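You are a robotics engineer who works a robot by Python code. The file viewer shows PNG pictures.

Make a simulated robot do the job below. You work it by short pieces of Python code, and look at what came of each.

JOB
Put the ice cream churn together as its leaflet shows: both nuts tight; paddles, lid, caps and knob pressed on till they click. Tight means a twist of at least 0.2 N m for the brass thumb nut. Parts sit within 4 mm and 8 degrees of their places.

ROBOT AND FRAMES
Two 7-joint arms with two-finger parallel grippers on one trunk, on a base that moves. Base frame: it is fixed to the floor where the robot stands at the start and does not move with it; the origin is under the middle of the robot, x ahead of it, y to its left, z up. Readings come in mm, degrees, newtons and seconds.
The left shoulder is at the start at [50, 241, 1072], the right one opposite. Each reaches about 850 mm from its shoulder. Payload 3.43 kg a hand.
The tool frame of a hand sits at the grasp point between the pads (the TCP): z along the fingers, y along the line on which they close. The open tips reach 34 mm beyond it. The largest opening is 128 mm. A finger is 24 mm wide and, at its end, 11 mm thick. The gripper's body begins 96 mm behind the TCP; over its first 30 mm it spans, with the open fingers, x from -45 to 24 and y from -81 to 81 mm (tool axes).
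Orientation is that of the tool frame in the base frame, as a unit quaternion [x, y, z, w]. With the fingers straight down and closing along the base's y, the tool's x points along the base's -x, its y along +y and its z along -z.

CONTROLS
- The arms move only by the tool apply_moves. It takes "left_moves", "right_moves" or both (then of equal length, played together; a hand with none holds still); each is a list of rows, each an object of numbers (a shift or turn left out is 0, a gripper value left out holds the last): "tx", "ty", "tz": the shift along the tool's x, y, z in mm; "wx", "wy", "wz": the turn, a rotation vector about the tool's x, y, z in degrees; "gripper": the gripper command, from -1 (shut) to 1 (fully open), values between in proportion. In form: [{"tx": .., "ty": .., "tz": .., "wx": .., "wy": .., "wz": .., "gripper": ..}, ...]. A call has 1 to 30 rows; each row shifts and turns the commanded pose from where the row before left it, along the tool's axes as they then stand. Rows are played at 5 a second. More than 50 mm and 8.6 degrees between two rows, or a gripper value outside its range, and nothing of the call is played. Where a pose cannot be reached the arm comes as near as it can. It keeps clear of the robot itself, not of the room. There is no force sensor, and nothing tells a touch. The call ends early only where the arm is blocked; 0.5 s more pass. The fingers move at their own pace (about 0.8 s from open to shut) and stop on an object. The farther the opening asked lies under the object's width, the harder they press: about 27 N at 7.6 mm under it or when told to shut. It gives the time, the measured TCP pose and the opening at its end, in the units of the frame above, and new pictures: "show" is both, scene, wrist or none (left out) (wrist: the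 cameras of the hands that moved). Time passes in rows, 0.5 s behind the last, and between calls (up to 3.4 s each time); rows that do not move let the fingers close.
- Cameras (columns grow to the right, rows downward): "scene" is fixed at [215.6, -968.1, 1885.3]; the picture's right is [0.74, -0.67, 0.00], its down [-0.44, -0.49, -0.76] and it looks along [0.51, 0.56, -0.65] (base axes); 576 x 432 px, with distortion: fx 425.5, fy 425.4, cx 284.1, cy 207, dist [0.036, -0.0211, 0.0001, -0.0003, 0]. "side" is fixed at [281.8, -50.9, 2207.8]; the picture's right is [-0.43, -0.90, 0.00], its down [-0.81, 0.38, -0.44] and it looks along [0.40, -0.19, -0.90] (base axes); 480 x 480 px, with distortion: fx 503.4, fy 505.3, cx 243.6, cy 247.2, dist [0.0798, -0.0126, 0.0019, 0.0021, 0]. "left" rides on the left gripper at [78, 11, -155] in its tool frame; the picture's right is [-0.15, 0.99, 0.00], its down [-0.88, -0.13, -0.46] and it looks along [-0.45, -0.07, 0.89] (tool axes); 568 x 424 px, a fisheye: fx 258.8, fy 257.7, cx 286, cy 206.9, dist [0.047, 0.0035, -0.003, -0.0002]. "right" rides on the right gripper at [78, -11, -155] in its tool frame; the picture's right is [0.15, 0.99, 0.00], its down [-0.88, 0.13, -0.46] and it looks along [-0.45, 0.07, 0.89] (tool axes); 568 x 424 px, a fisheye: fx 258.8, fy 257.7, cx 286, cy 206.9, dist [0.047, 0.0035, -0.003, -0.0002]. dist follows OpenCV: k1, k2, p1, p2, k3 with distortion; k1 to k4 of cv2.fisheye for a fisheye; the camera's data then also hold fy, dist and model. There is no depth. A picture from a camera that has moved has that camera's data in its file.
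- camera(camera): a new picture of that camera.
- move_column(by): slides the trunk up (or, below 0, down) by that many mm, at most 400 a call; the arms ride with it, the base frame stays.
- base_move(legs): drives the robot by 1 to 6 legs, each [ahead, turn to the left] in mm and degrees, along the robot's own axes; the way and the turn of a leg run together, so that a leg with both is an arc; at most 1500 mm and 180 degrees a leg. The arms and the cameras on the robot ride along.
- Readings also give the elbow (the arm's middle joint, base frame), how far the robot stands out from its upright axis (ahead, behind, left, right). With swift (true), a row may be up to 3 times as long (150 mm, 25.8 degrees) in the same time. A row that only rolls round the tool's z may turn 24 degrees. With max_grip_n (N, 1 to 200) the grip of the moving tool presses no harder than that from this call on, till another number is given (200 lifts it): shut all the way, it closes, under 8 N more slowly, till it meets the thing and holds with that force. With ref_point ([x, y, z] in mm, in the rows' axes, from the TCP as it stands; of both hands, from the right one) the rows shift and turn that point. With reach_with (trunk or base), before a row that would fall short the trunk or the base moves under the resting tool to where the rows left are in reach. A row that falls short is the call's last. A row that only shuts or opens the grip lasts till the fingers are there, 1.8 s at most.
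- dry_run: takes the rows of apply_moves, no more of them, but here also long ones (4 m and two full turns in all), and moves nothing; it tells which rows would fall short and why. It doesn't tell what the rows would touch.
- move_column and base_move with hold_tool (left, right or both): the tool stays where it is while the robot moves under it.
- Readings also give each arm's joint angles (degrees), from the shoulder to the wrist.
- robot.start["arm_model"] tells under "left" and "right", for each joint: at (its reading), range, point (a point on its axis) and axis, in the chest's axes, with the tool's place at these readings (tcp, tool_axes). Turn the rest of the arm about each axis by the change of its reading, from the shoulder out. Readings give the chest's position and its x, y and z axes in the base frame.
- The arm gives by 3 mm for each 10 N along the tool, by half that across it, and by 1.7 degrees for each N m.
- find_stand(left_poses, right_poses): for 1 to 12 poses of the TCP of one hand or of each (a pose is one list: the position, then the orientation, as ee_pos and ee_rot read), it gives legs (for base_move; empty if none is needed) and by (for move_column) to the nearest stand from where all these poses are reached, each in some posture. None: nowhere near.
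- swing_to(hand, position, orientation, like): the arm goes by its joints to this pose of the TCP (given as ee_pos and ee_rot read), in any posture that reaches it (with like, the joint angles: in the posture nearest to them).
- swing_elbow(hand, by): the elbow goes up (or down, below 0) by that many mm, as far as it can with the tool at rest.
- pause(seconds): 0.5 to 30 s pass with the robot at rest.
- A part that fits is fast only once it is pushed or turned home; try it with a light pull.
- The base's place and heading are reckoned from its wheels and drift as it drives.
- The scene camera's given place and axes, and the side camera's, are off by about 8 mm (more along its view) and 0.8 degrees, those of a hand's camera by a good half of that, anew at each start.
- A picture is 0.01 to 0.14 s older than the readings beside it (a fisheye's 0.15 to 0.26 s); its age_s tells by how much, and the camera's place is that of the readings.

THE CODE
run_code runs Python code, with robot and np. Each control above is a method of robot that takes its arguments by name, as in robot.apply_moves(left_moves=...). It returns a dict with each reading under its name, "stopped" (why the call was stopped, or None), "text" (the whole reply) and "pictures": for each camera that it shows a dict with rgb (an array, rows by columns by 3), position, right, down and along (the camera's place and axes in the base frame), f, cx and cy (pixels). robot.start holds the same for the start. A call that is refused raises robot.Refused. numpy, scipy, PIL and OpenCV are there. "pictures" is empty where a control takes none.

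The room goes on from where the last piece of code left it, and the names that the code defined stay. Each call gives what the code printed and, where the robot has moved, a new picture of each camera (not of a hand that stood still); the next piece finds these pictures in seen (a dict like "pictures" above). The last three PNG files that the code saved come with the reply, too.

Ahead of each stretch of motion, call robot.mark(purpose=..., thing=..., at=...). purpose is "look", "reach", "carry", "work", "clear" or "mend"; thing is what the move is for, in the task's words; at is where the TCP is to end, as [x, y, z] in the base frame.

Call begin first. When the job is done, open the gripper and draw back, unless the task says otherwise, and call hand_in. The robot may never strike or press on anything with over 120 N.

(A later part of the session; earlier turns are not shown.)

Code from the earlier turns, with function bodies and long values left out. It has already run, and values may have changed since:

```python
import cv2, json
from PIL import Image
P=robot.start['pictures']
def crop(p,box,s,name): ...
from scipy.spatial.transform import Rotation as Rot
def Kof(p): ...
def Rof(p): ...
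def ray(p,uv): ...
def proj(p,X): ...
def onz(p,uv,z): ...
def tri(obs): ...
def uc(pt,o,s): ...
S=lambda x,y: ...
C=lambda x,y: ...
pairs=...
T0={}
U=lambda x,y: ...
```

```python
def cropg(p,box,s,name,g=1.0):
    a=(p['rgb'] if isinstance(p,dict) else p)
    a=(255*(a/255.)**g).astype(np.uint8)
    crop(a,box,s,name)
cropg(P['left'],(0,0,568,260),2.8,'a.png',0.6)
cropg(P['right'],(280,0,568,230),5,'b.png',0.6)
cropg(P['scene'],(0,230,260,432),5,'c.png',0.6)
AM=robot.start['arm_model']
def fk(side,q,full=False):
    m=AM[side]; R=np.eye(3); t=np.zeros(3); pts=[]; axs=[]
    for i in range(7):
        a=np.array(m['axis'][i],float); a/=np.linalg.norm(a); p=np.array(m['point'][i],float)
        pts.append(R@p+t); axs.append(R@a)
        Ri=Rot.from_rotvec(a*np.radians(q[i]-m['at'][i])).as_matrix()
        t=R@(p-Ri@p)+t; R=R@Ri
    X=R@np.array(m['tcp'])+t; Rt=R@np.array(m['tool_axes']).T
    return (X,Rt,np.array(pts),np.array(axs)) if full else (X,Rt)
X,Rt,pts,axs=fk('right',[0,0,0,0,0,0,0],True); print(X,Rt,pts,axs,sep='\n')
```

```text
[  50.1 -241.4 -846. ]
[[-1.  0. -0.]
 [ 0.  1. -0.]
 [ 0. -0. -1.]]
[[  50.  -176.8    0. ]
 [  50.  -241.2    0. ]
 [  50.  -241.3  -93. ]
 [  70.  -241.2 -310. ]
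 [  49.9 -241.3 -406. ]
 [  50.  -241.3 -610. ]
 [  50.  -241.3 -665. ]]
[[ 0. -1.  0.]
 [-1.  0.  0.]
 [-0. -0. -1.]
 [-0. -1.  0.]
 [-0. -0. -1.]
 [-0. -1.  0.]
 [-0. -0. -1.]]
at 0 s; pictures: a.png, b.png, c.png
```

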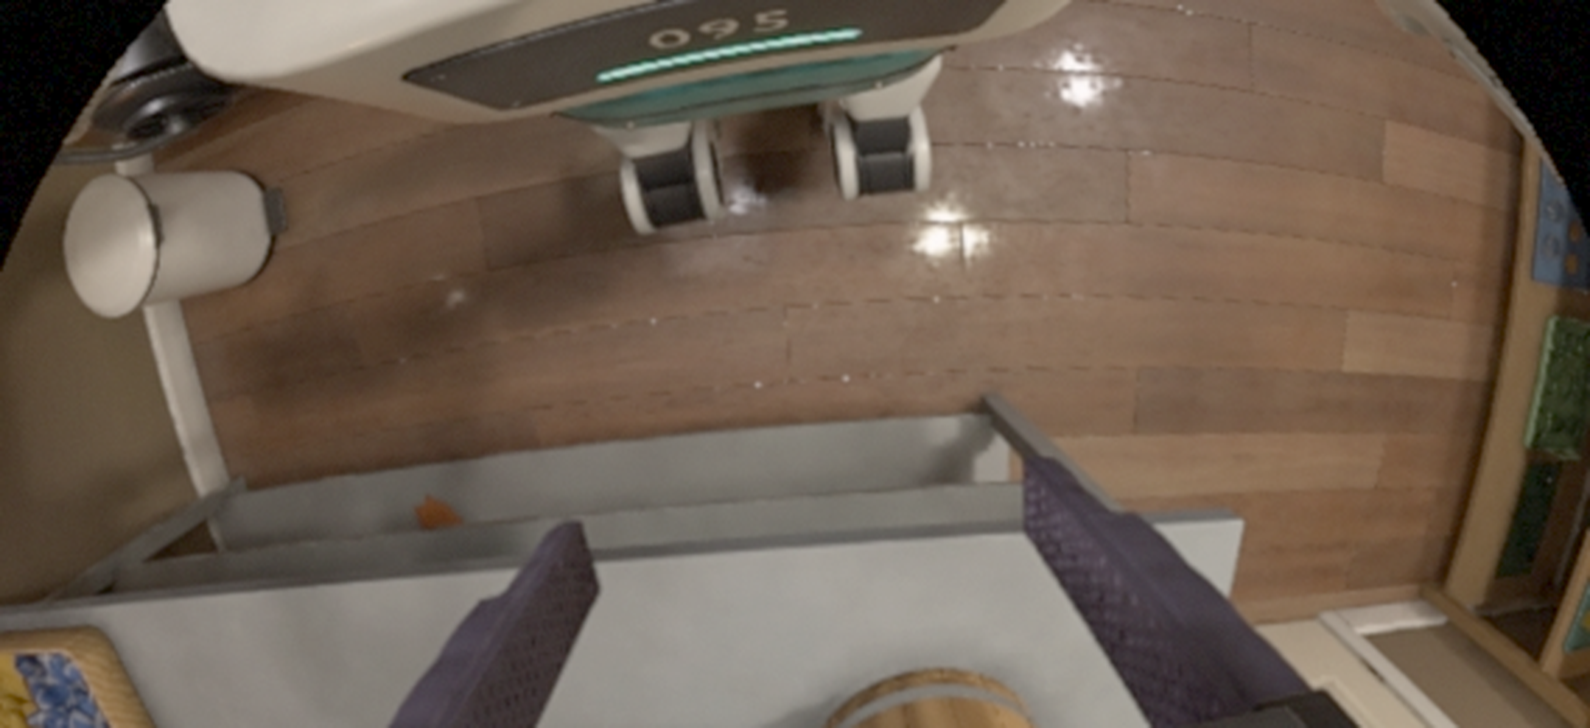

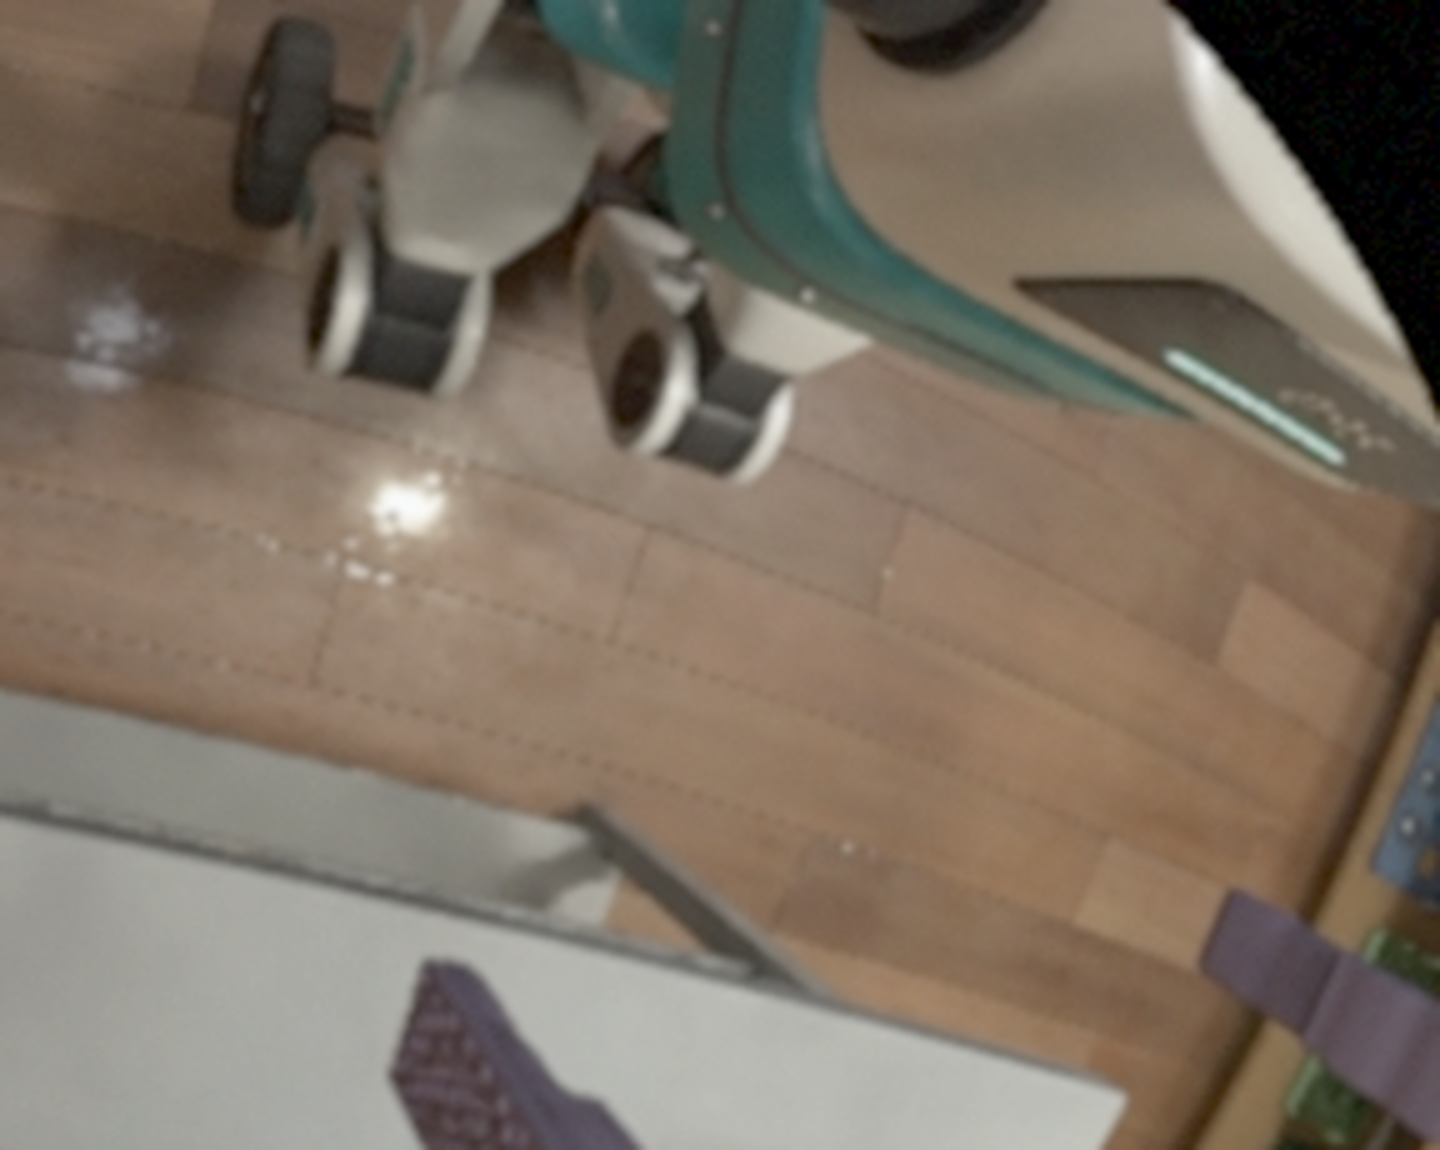

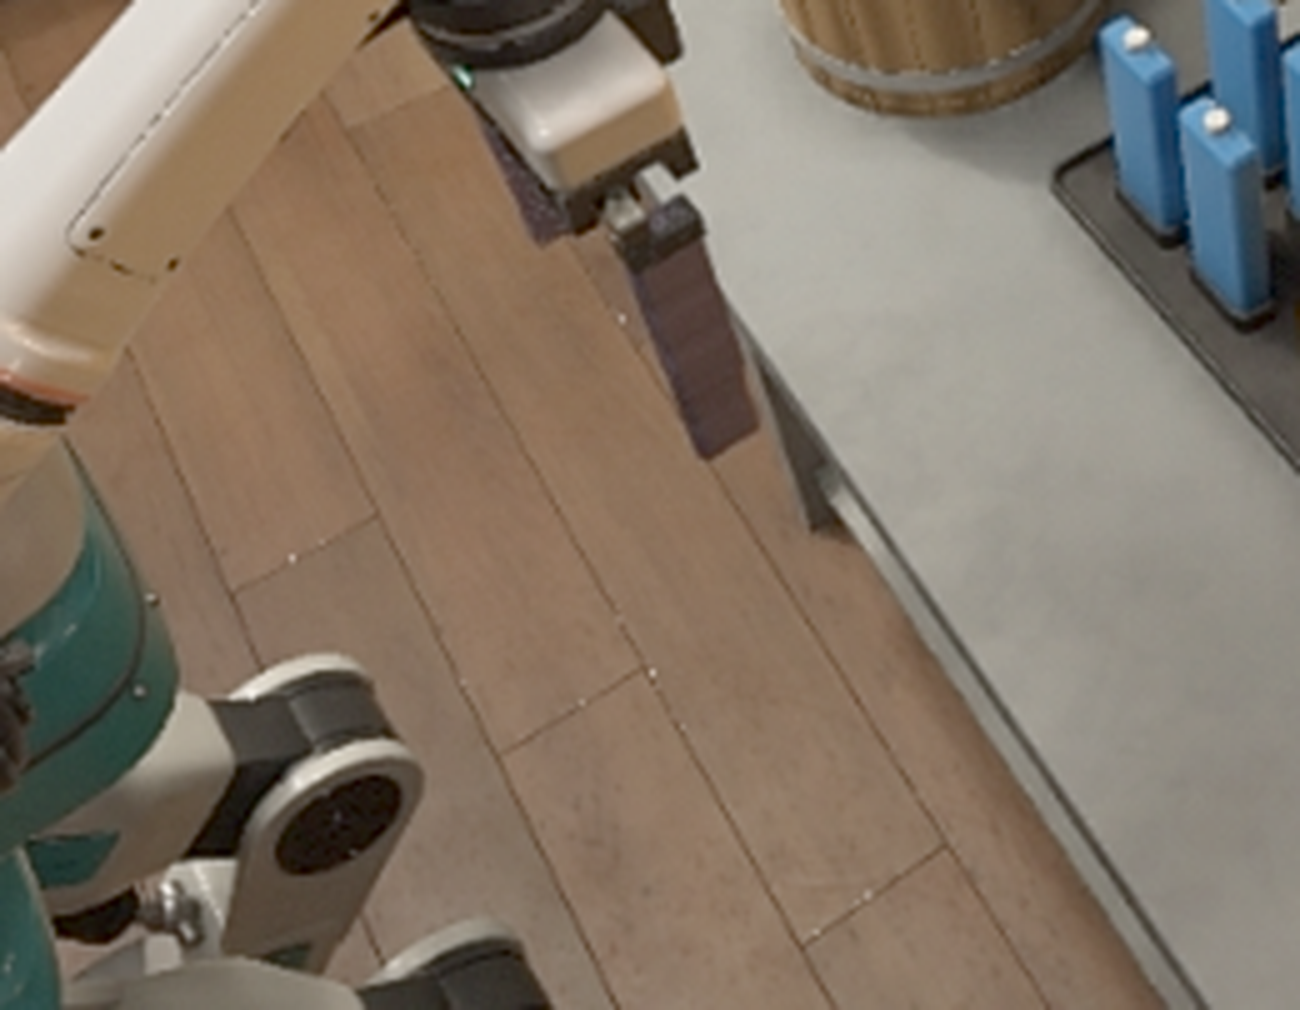

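```python
L=lambda x,y:uc((x,y),(0,0),2.8)
Rr=lambda x,y:uc((x,y),(280,0),5)
Sc=lambda x,y:uc((x,y),(0,230),5)
print('bar r',tri([(P['left'],L(600,77)),(P['right'],Rr(1170,355))]))
print('bar l',tri([(P['left'],L(858,33)),(P['right'],Rr(1340,458))]))
print('panel r',tri([(P['left'],L(403,76)),(P['right'],Rr(1015,285))]))
print('rivet',tri([(P['scene'],Sc(139,691)),(P['right'],Rr(716,211))]),tri([(P['scene'],Sc(152,599)),(P['right'],Rr(808,294))]))
print('knee L hub',tri([(P['scene'],Sc(338,822)),(P['right'],Rr(635,378))]))
for pt in [(285,120),(270,228),(235,180),(305,18)]: print('wheel',onz(P['right'],Rr(*pt),100))
print('leg foot',onz(P['scene'],Sc(812,532),0),onz(P['right'],Rr(588,803),0),onz(P['left'],L(990,393),0))
# shelves: intersect with vertical plane through the legs
n=np.array([1,-0.072,0]); n/=np.linalg.norm(n)
def onplane(p,uv,X0,n):
    d=ray(p,uv); return p['position']+d*((X0-p['position'])@n)/(d@n)
for X0 in ([560,322,0],[580,322,0]):
  for pt in [(800,425),(800,497),(800,533),(800,548)]: print(onplane(P['left'],L(*pt),np.array(X0),n))
for pt in [(800,533),(800,548)]: print(onplane(P['left'],L(*pt),np.array([495,322,0]),n))
```

```text
bar r (array([ 154.4,  -49. , 1052.9]), array([1.9, 1.9]))
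bar l (array([ 154. ,   48.8, 1051.9]), array([1.2, 1.2]))
panel r (array([ 147.4, -122. , 1064.1]), array([15.5, 15.5]))
rivet (array([ 112.4, -117.5,  858.5]), array([8., 8.])) (array([133.2, -65.1, 856. ]), array([7.1, 7.1]))
knee L hub (array([135.3,  58.6, 418.8]), array([7.3, 7.3]))
wheel [ -62.  -194.4  100. ]
wheel [  45.8 -190.8  100. ]
wheel [   6.4 -231.   100. ]
wheel [-167.5 -192.1  100. ]
leg foot [562.2 333.5   0. ] [571.2 320.9   0. ] [566.3 328.9   0. ]
[534.5 -31.7 182.1]
[534.6 -30.8 520.4]
[534.6 -30.5 630.2]
[534.6 -30.4 668.9]
[554.3 -34.8 107.2]
[554.4 -33.9 467.3]
[554.4 -33.6 584.3]
[554.4 -33.5 625.4]
[470.3 -20.6 779.7]
[470.3 -20.5 810.3]
at 0 s; pictures: none, as the robot has not moved
```

```python
def Rz(a): return Rot.from_euler('z',a,degrees=True).as_matrix()
def toolR(psi,tilt=0,tdir=None):
    """psi: heading of tool +x (camera side). tilt: fingers lean toward heading tdir (default psi)"""
    x=np.array([np.cos(np.radians(psi)),np.sin(np.radians(psi)),0]); z=np.array([0,0,-1.]); R=np.c_[x,np.cross(z,x),z]
    if tilt:
        td=psi if tdir is None else tdir
        d=np.array([np.cos(np.radians(td)),np.sin(np.radians(td)),0])
        R=Rot.from_rotvec(np.cross(z,d)*np.radians(tilt)).as_matrix()@R
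    return R
def rotm(a,t):
    K=np.array([[0,-a[2],a[1]],[a[2],0,-a[0]],[-a[1],a[0],0]]); return np.eye(3)+np.sin(t)*K+(1-np.cos(t))*K@K
def ikall(side,X,R,n=72):
    """analytic-ish IK in chest frame over elbow angle; returns list of (q, margin, elbow)"""
    sg=-1 if side=='right' else 1
    Sh=np.array([50,sg*241.2,0]); W=X-R[:,2]*236; d=np.linalg.norm(W-Sh)
    l1=np.hypot(310,20); l2=np.hypot(300,20)
    if d>l1+l2-1: return []
    g=np.arccos((d*d-l1*l1-l2*l2)/(2*l1*l2)); q4=g+np.arctan(20/310)+np.arctan(20/300)
    _,R0,p0,a0=Z0[side]
    R4=rotm(a0[3],q4); W0=p0[3]+R4@(p0[5]-p0[3])-Sh
    u=(W-Sh)/d; u0=W0/np.linalg.norm(W0); ax=np.cross(u0,u); Ra=rotm(ax/np.linalg.norm(ax),np.arccos(np.clip(u0@u,-1,1)))
    rg=np.array(AM[side]['range']); out=[]
    A=np.round(a0)
    for ph in np.linspace(0,2*np.pi,n,endpoint=False):
        Rs=rotm(u,ph)@Ra
        e=Rot.from_matrix(Rs).as_euler('YXZ',degrees=True)
        for ee in (e,np.array([e[0]+180,180-e[1],e[2]+180])):
            q123=(np.array([ee[0]*A[0,1],ee[1]*A[1,0],ee[2]*A[2,2]])+180)%360-180
            Rw=(Rs@R4).T@R@R0.T
            f=Rot.from_matrix(Rw).as_euler('ZYZ',degrees=True)
            for ff in (f,np.array([f[0]+180,-f[1],f[2]+180])):
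                q567=(np.array([ff[0]*A[4,2],ff[1]*A[5,1],ff[2]*A[6,2]])+180)%360-180
                q=np.r_[q123,np.degrees(q4),q567]
                m=np.minimum(q-rg[:,0],rg[:,1]-q).min()
                if m>0: out.append((q,m,Sh+Rs@(p0[3]-Sh)))
    return out
Z0={s:fk(s,[0]*7,True) for s in('left','right')}
print(Z0['left'][3],Z0['left'][1])
X,Rt=fk('right',[30,60,20,50,-30,70,40]); sol=ikall('right',X,Rt,360)
print(min(sol,key=lambda s:np.abs(s[0]-[30,60,20,50,-30,70,40]).sum()))
targets={'can':(918,-656,965),'green':(1036,-670,875),'nutR':(1006,-518,875),'crank':(1047,-420,875),'orange':(1052,-282,895),'yellow':(997,-186,880),'bridge':(952,-382,872),'gear':(724,-655,875),'pad2':(820,-667,955),'knob':(705,-349,890),'ice':(698,-184,1000),'studL':(726,207,1060),'studR':(685,-62,1060),'tubhi':(706,72,1190),'tub':(706,72,1050)}
def edge_x(y): return 495+0.072*(y-322)
import warnings; warnings.filterwarnings('ignore')
for hd,dist in [(0,185),(25,225),(45,235),(60,230),(75,225)]:
  for ys in (-280,):
    off=Rz(hd)@np.array([50,-241,0]); cy=ys-off[1]; cx=edge_x(cy)-dist; c=np.array([cx,cy,1160])
    s=f'hd{hd} c={c} sh={c+off}\n'
    for k,t in targets.items():
        t=np.array(t,float); az=np.degrees(np.arctan2(*(t-c-off)[1::-1]))
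        for tilt in range(0,61,5):
            sol=ikall('right',Rz(-hd)@(t-c),Rz(-hd)@toolR(az,tilt),24)
            sol=[x for x in sol if x[0][3]>22]
            if sol: break
        s+=f'{k}:{tilt}/{max([x[1] for x in sol],default=-1):.0f} '
    print(s)
```

```text
[[ 0. -1.  0.]
 [ 1.  0.  0.]
 [-0.  0.  1.]
 [-0. -1.  0.]
 [ 0.  0.  1.]
 [-0. -1.  0.]
 [ 0.  0.  1.]] [[-1.  0. -0.]
 [ 0.  1. -0.]
 [ 0. -0. -1.]]
(array([ 29.8,  60.2,  19.7,  50. , -29.5,  69.9,  39.8]), np.float64(45.1142986108141), array([ 140.1, -513.5, -119.2]))
hd0 c=[ 284.  -39. 1160.] sh=[ 334. -280. 1160.]
can:25/32 green:60/-1 nutR:30/27 crank:35/29 orange:30/24 yellow:20/33 bridge:10/37 gear:0/38 pad2:5/26 knob:0/31 ice:0/29 studL:20/1 studR:0/34 tubhi:0/8 tub:0/15 
hd25 c=[ 240.9  -82.7 1160. ] sh=[ 388. -280. 1160.]
can:15/36 green:45/27 nutR:15/24 crank:20/31 orange:15/23 yellow:5/30 bridge:0/37 gear:0/40 pad2:0/37 knob:0/21 ice:0/23 studL:5/13 studR:0/27 tubhi:0/20 tub:0/28 
hd45 c=[ 226.4 -144.9 1160. ] sh=[ 432.1 -280.  1160. ]
can:5/32 green:30/21 nutR:5/25 crank:10/35 orange:5/28 yellow:0/37 bridge:0/39 gear:0/49 pad2:0/37 knob:0/12 ice:0/14 studL:0/24 studR:0/25 tubhi:0/15 tub:0/26 
hd60 c=[ 227.2 -202.8 1160. ] sh=[ 460.9 -280.  1160. ]
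can:0/33 green:25/28 nutR:0/31 crank:0/23 orange:0/34 yellow:0/36 bridge:0/41 gear:0/42 pad2:0/33 knob:0/6 ice:0/8 studL:0/24 studR:0/24 tubhi:0/15 tub:0/26 
hd75 c=[ 227.7 -265.9 1160. ] sh=[ 473.4 -280.  1160. ]
can:0/20 green:25/21 nutR:0/38 crank:0/34 orange:0/42 yellow:0/43 bridge:0/46 gear:0/11 pad2:0/7 knob:0/3 ice:0/6 studL:0/22 studR:0/22 tubhi:0/12 tub:0/24
at 0 s; pictures: none, as the robot has not moved
```

```python
LOG=[]
def brief(r):
    for k in ['stopped','t','right_ee_pos','right_ee_rot','right_gripper_width','right_joint angles','right_elbow','robot x, y, heading','chest position']:
        print(k,r.get(k),end=' | ')
    print()
robot.mark(purpose='reach',thing='can',at=[690,-205,1332])
r=robot.move_column(by=100); brief(r)
r=robot.base_move(legs=[[0,-50],[283,0],[0,98]]); print(r['text'])
cur=r
```

```text
stopped None | t 1.7 | right_ee_pos [347.0, -371.9, 1332.7] | right_ee_rot [-0.001, 1.0, 0.0, 0.0] | right_gripper_width 128.2 | right_joint angles [-3.9, 144.1, 27.2, 73.7, -37.5, 115.2, -167.9] | right_elbow [82.3, -416.9, 1424.7] | robot x, y, heading [-2.8, -0.4, 0.3] | chest position [0.2, 0.2, 1171.3] | 
t: 9.8
left_ee_pos: [372.9, 20.3, 1289.0]
left_ee_rot: [-0.408, 0.913, -0.001, 0.001]
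left_gripper_width: 128.0
left_joint angles: [132.5, 8.9, -73.6, 79.3, -48.5, 115.2, -93.4]
left_elbow: [154.0, 173.0, 1381.6]
right_ee_pos: [680.6, -200.5, 1333.0]
right_ee_rot: [-0.409, 0.913, -0.001, -0.001]
right_gripper_width: 128.2
right_joint angles: [-4.0, 144.1, 27.3, 73.6, -37.5, 115.3, -167.9]
right_elbow: [539.7, -426.9, 1428.5]
trunk travel left (down, up): [-342.0, 59.0]
robot x, y, heading: [170.8, -211.8, 48.2]
stands out: [392.0, 280.0, 337.0, 485.0]
chest position: [172.0, -212.1, 1169.5]
chest axes: [[0.6673, 0.7448, -0.0001], [-0.7448, 0.6673, -0.0003], [-0.0002, 0.0003, 1.0]]
at 10 s; pictures: scene, right, left, side
```

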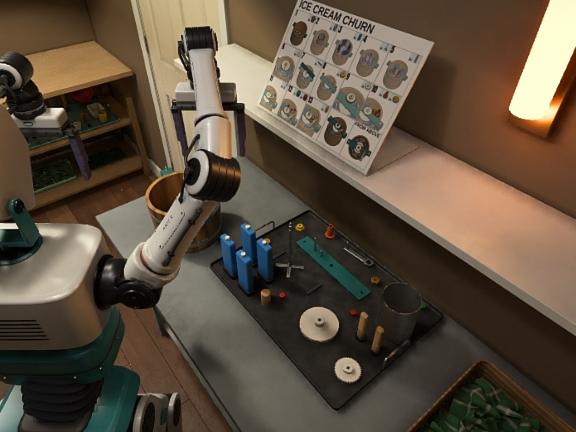

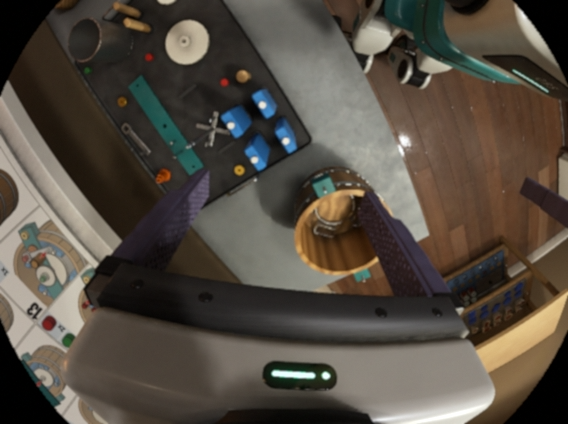

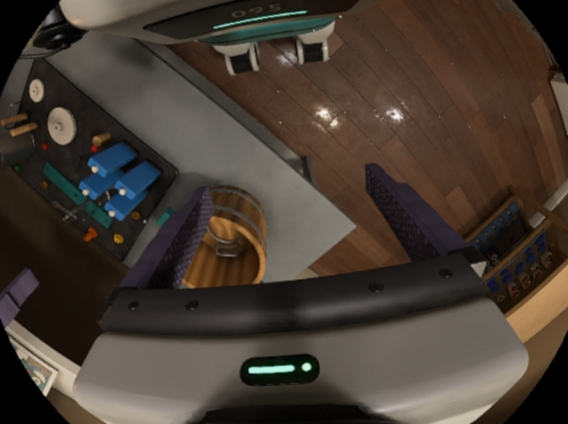

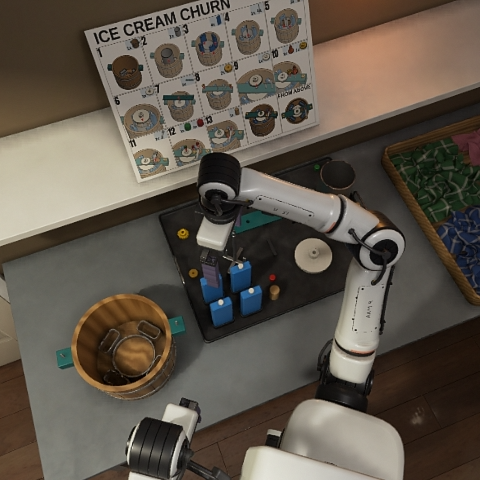

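```python
P1=dict(seen)
cropg(P1['scene'],(0,230,300,432),5,'a.png',0.6)
cropg(P1['right'],(0,0,460,300),3.4,'b.png',0.7)
cropg(P1['left'],(0,0,400,300),3.6,'c.png',0.6)
```

```text
at 10 s; pictures: a.png, b.png, c.png
```

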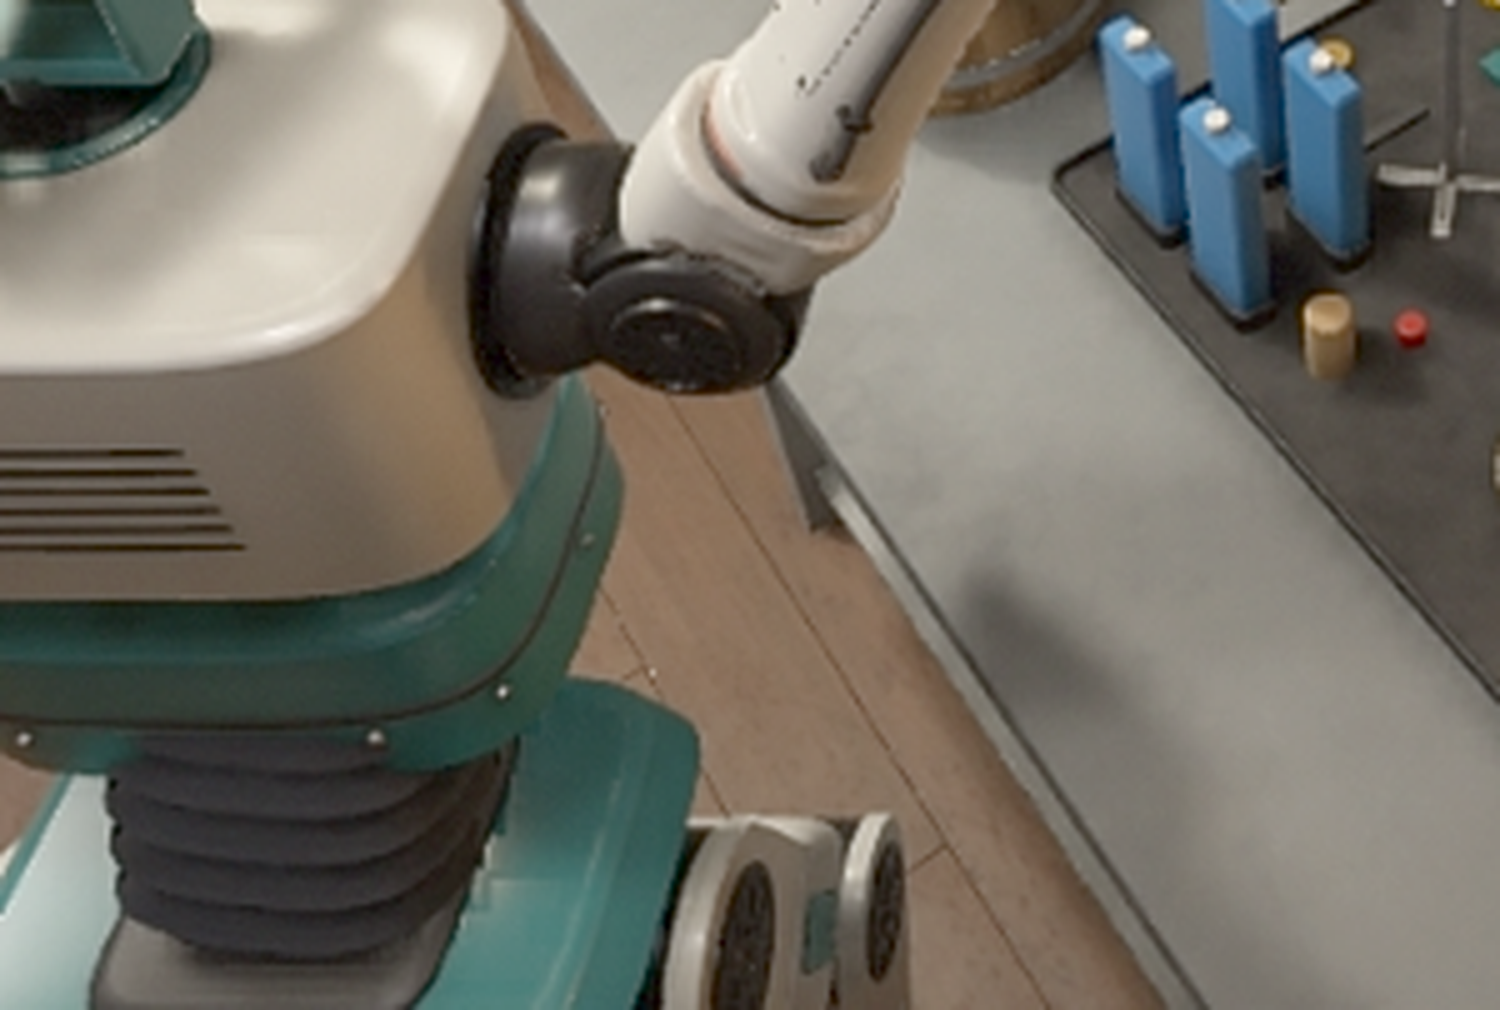

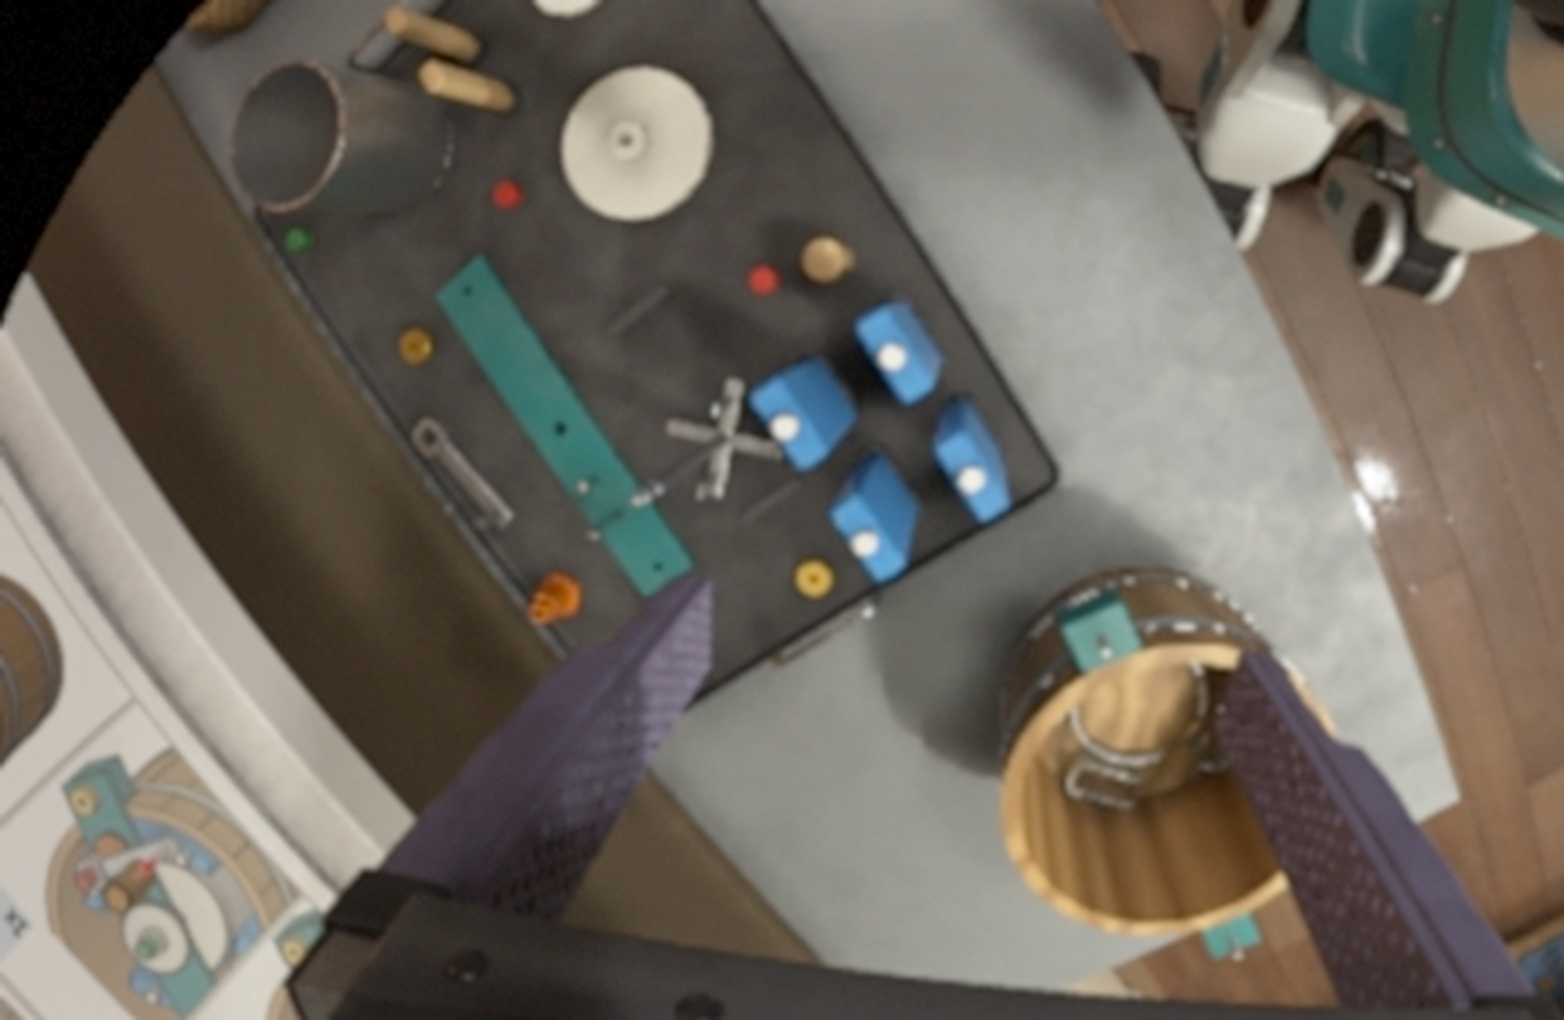

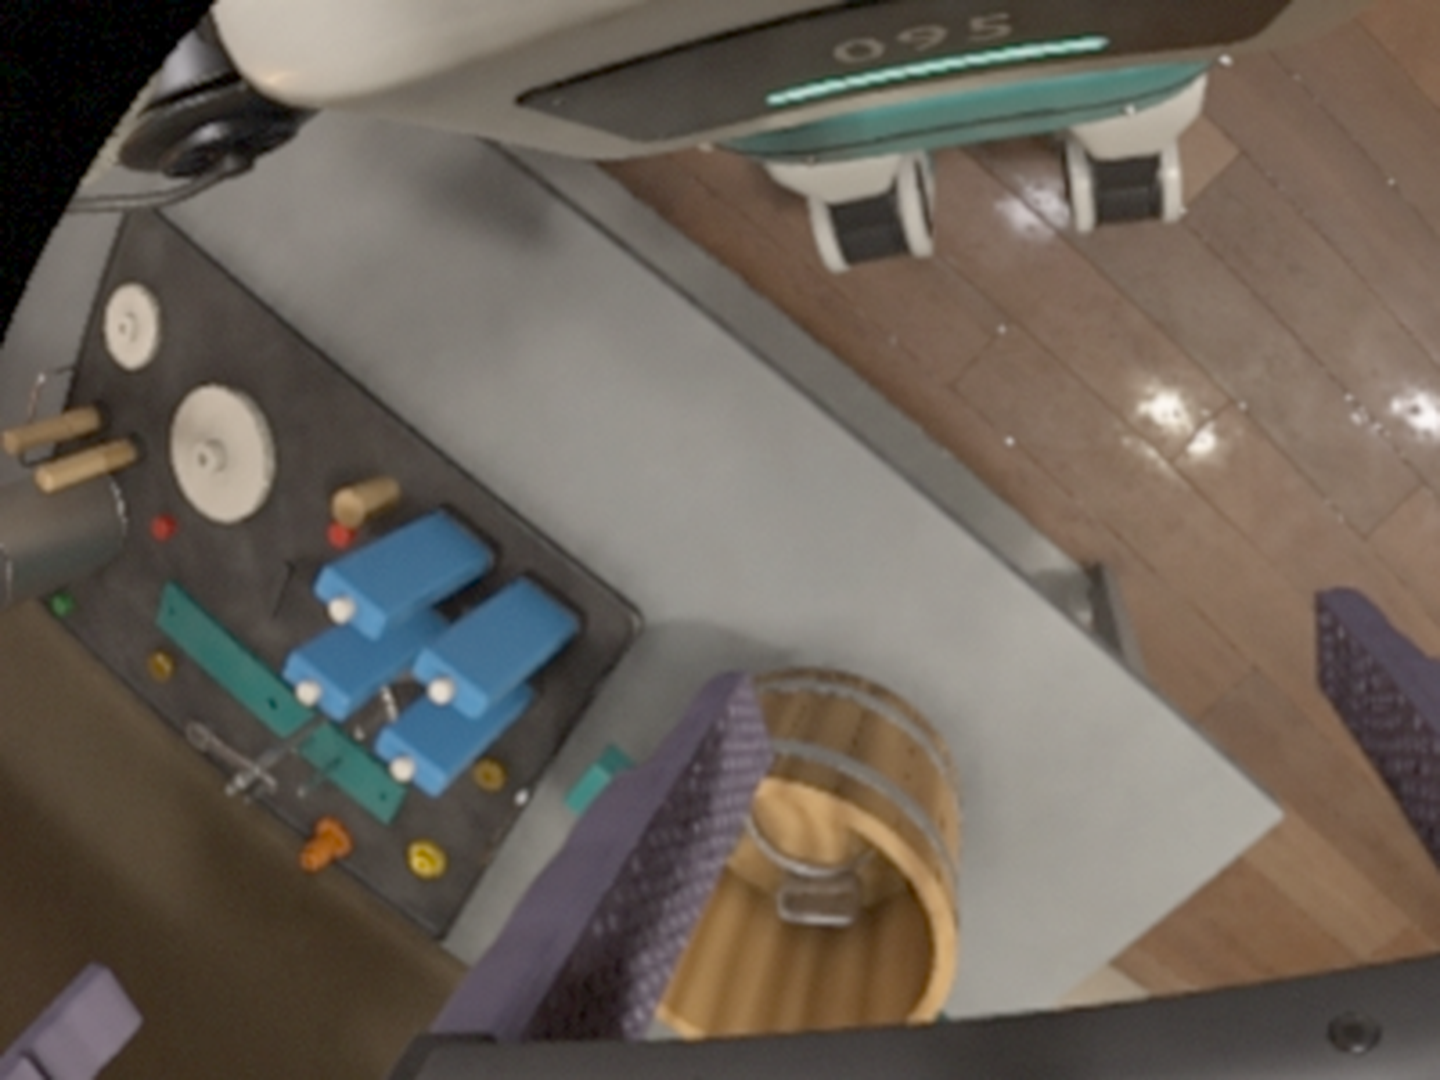

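```python
r1=lambda x,y:uc((x,y),(0,0),3.4)
l1=lambda x,y:uc((x,y),(0,0),3.6)
c0=np.array([172,-212,0]); H=Rz(48.2)
for nm,a,b in [('kneeL in',(1375,288),(1082,232)),('kneeL out',(1440,300),(1178,222)),('kneeR in',(1243,248),(925,255)),('tabcorner',(1459,800),(1281,817)),('lid',(626,140),(205,460)),('red1',(506,194),(163,527)),('bh',(560,428),(272,704)),('iceNL',(971,480),(441,691)),('iceNR',(891,357),(341,608)),('iceFL',(864,544),(402,768)),('nutL',(814,578),(488,776)),('trayNL',(1056,478),(642,618))]:
    X,e=tri([(P1['right'],r1(*a)),(P1['left'],l1(*b))]); print(nm,X,e,H.T@(X-c0),T0.get(nm))
for pt in [(1095,0),(1240,250),(1459,800)]: print(onz(P1['right'],r1(*pt),825))
for pt in [(500,155),(900,480),(1281,817)]: print(onz(P1['left'],l1(*pt),825))
print('hip hub',onplane(P1['scene'],uc((745,940),(0,230),5),c0+H@np.array([0,-185,0]),H[:,1]))
print('knee hub',onplane(P1['scene'],uc((885,905),(0,230),5),c0+H@np.array([0,-185,0]),H[:,1]))
for z in (780,820,860): print('pelvis corner',H.T@(onz(P1['scene'],uc((697,735),(0,230),5),z)-c0),H.T@(onz(P1['scene'],uc((640,1005),(0,230),5),z)-c0))
```

```text
kneeL in [231.2 -35.4 473.6] [6.5 6.5] [171.1  73.6 473.6] None
kneeL out [154.   25.8 452.9] [1.2 1.2] [165.3 171.9 452.9] None
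kneeR in [ 346.1 -145.7  445.2] [3.9 3.9] [165.5 -85.5 445.2] None
tabcorner [480.2 366.2 826.8] [3.6 3.6] [636.5 155.7 826.8] None
lid [ 770.  -501.3  856.4] [5.8 5.8] [ 182.9 -638.7  856.4] [ 765.7 -510.2  864. ]
red1 [ 870.2 -540.7  840.3] [6.7 6.7] [ 220.4 -739.6  840.3] [ 867.  -550.6  847.9]
bh [ 948.5 -369.9  844. ] [5.8 5.8] [ 399.8 -684.1  844. ] None
iceNL [ 696.6 -177.5  986.6] [4.9 4.9] [ 375.4 -368.1  986.6] [ 697.7 -184.4  994.3]
iceNR [ 693.9 -261.9  985. ] [5.6 5.6] [ 310.6 -422.3  985. ] [ 693.2 -267.9  993.2]
iceFL [ 770.1 -180.9  987. ] [5.4 5.4] [ 421.9 -425.1  987. ] [ 771.4 -188.1  995.5]
nutL [ 856.4 -155.7  848.3] [5.1 5.1] [ 498.1 -472.7  848.3] [ 862.7 -163.4  853.1]
trayNL [ 661.7 -114.2  825.6] [4.9 4.9] [ 399.3 -299.8  825.6] [ 661.7 -117.9  837.4]
[ 449.3 -396.9  825. ]
[ 456.3 -187.   825. ]
[480.9 372.4 825. ]
[ 440.6 -391.   825. ]
[458.6 -25.3 825. ]
[478.5 363.5 825. ]
hip hub [ 279.9 -368.9  741.8]
knee hub [ 374.1 -263.5  461.8]
pelvis corner [  46.1 -144.6  780. ] [ -91.9 -152.9  780. ]
pelvis corner [  25.1 -158.8  820. ] [-107.9 -166.8  820. ]
pelvis corner [   4.1 -173.   860. ] [-123.9 -180.7  860. ]
at 10 s; pictures: none, as the robot has not moved
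```

```python
r=robot.base_move(legs=[[95,0]]); print(r['text']); cur=r
```

```text
t: 11.4
left_ee_pos: [433.1, 88.3, 1288.8]
left_ee_rot: [-0.409, 0.912, 0.0, 0.001]
left_gripper_width: 128.0
left_joint angles: [132.6, 8.9, -73.6, 79.2, -48.5, 115.2, -93.5]
left_elbow: [214.6, 243.6, 1385.0]
right_ee_pos: [741.6, -131.2, 1333.1]
right_ee_rot: [-0.409, 0.913, 0.0, 0.0]
right_gripper_width: 128.2
right_joint angles: [-3.9, 144.1, 27.3, 73.6, -37.5, 115.3, -167.9]
right_elbow: [599.7, -355.7, 1422.9]
trunk travel left (down, up): [-342.0, 59.0]
robot x, y, heading: [235.4, -143.2, 48.3]
stands out: [391.0, 280.0, 336.0, 486.0]
chest position: [233.5, -142.3, 1171.0]
chest axes: [[0.6663, 0.7457, 0.0004], [-0.7457, 0.6663, 0.0], [-0.0002, -0.0003, 1.0]]
at 11 s; pictures: scene, right, left, side
```

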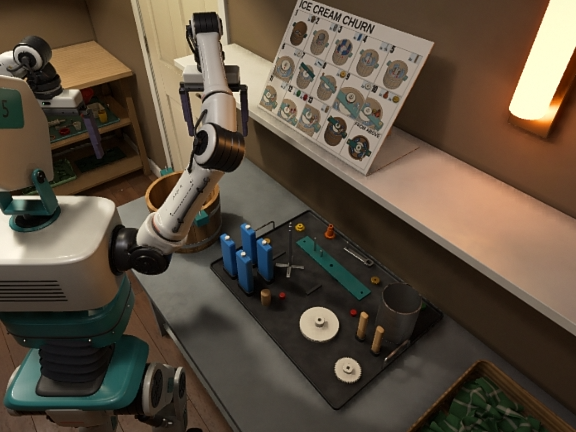

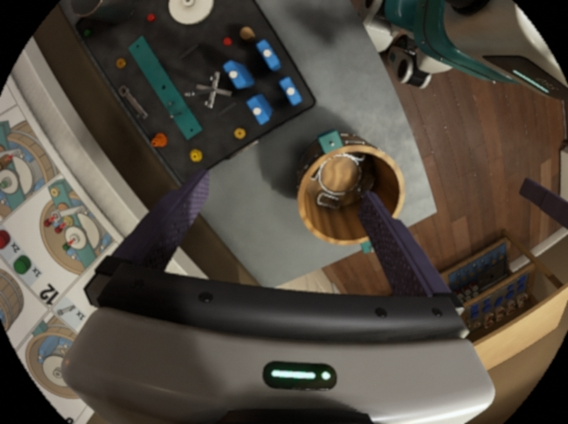

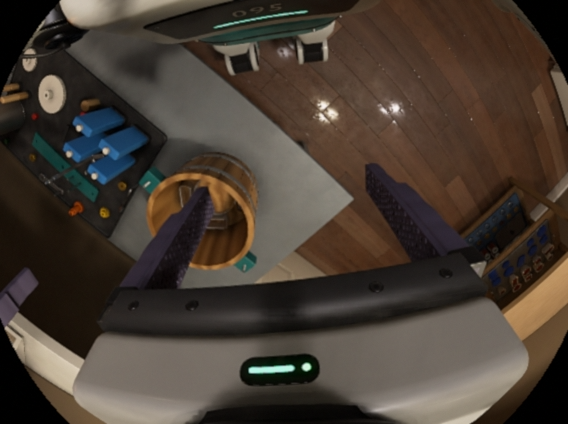

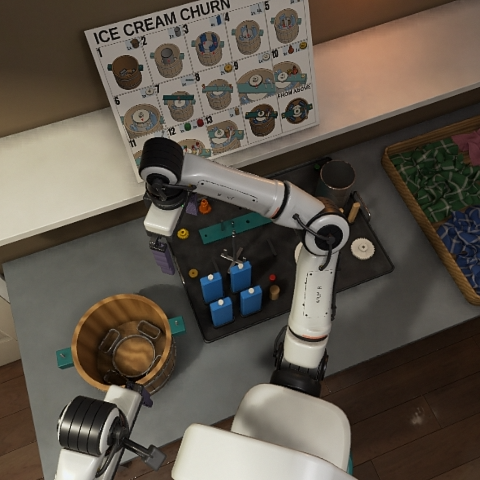

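```python
P2=dict(seen)
def rect(p,O,ex,ey,w,h,s,g=1.0,interp=cv2.INTER_CUBIC):
    """picture of the plane O+u*ex+v*ey, u in[-w/2,w/2], v in[-h/2,h/2], s px/mm"""
    u=(np.arange(int(w*s))-(int(w*s)-1)/2)/s; v=(np.arange(int(h*s))-(int(h*s)-1)/2)/s
    uu,vv=np.meshgrid(u,v); X=np.array(O,float)+uu.reshape(-1,1)*np.array(ex,float)+vv.reshape(-1,1)*np.array(ey,float)
    m=proj(p,X).reshape(len(v),len(u),2).astype(np.float32)
    a=cv2.remap(p['rgb'],m[...,0],m[...,1],interp)
    return (255*(a/255.)**g).astype(np.uint8)
def save(a,name): Image.fromarray(a).save(name)
BL=T0['leafBL'];BR=T0['leafBR'];TR=T0['leafTR']
ex=(BR-BL)/np.linalg.norm(BR-BL); up=TR-BR; up-=ex*(up@ex); up/=np.linalg.norm(up)
O=(BL+BR)/2+up*110
save(rect(P2['right'],O,ex,-up,440,260,3.4,0.8),'a.png')
save(rect(P1['right'],O,ex,-up,440,260,3.4,0.8),'b.png')
cropg(P2['right'],(60,0,440,280),4,'c.png',0.7)
```

```text
at 11 s; pictures: a.png, b.png, c.png
```

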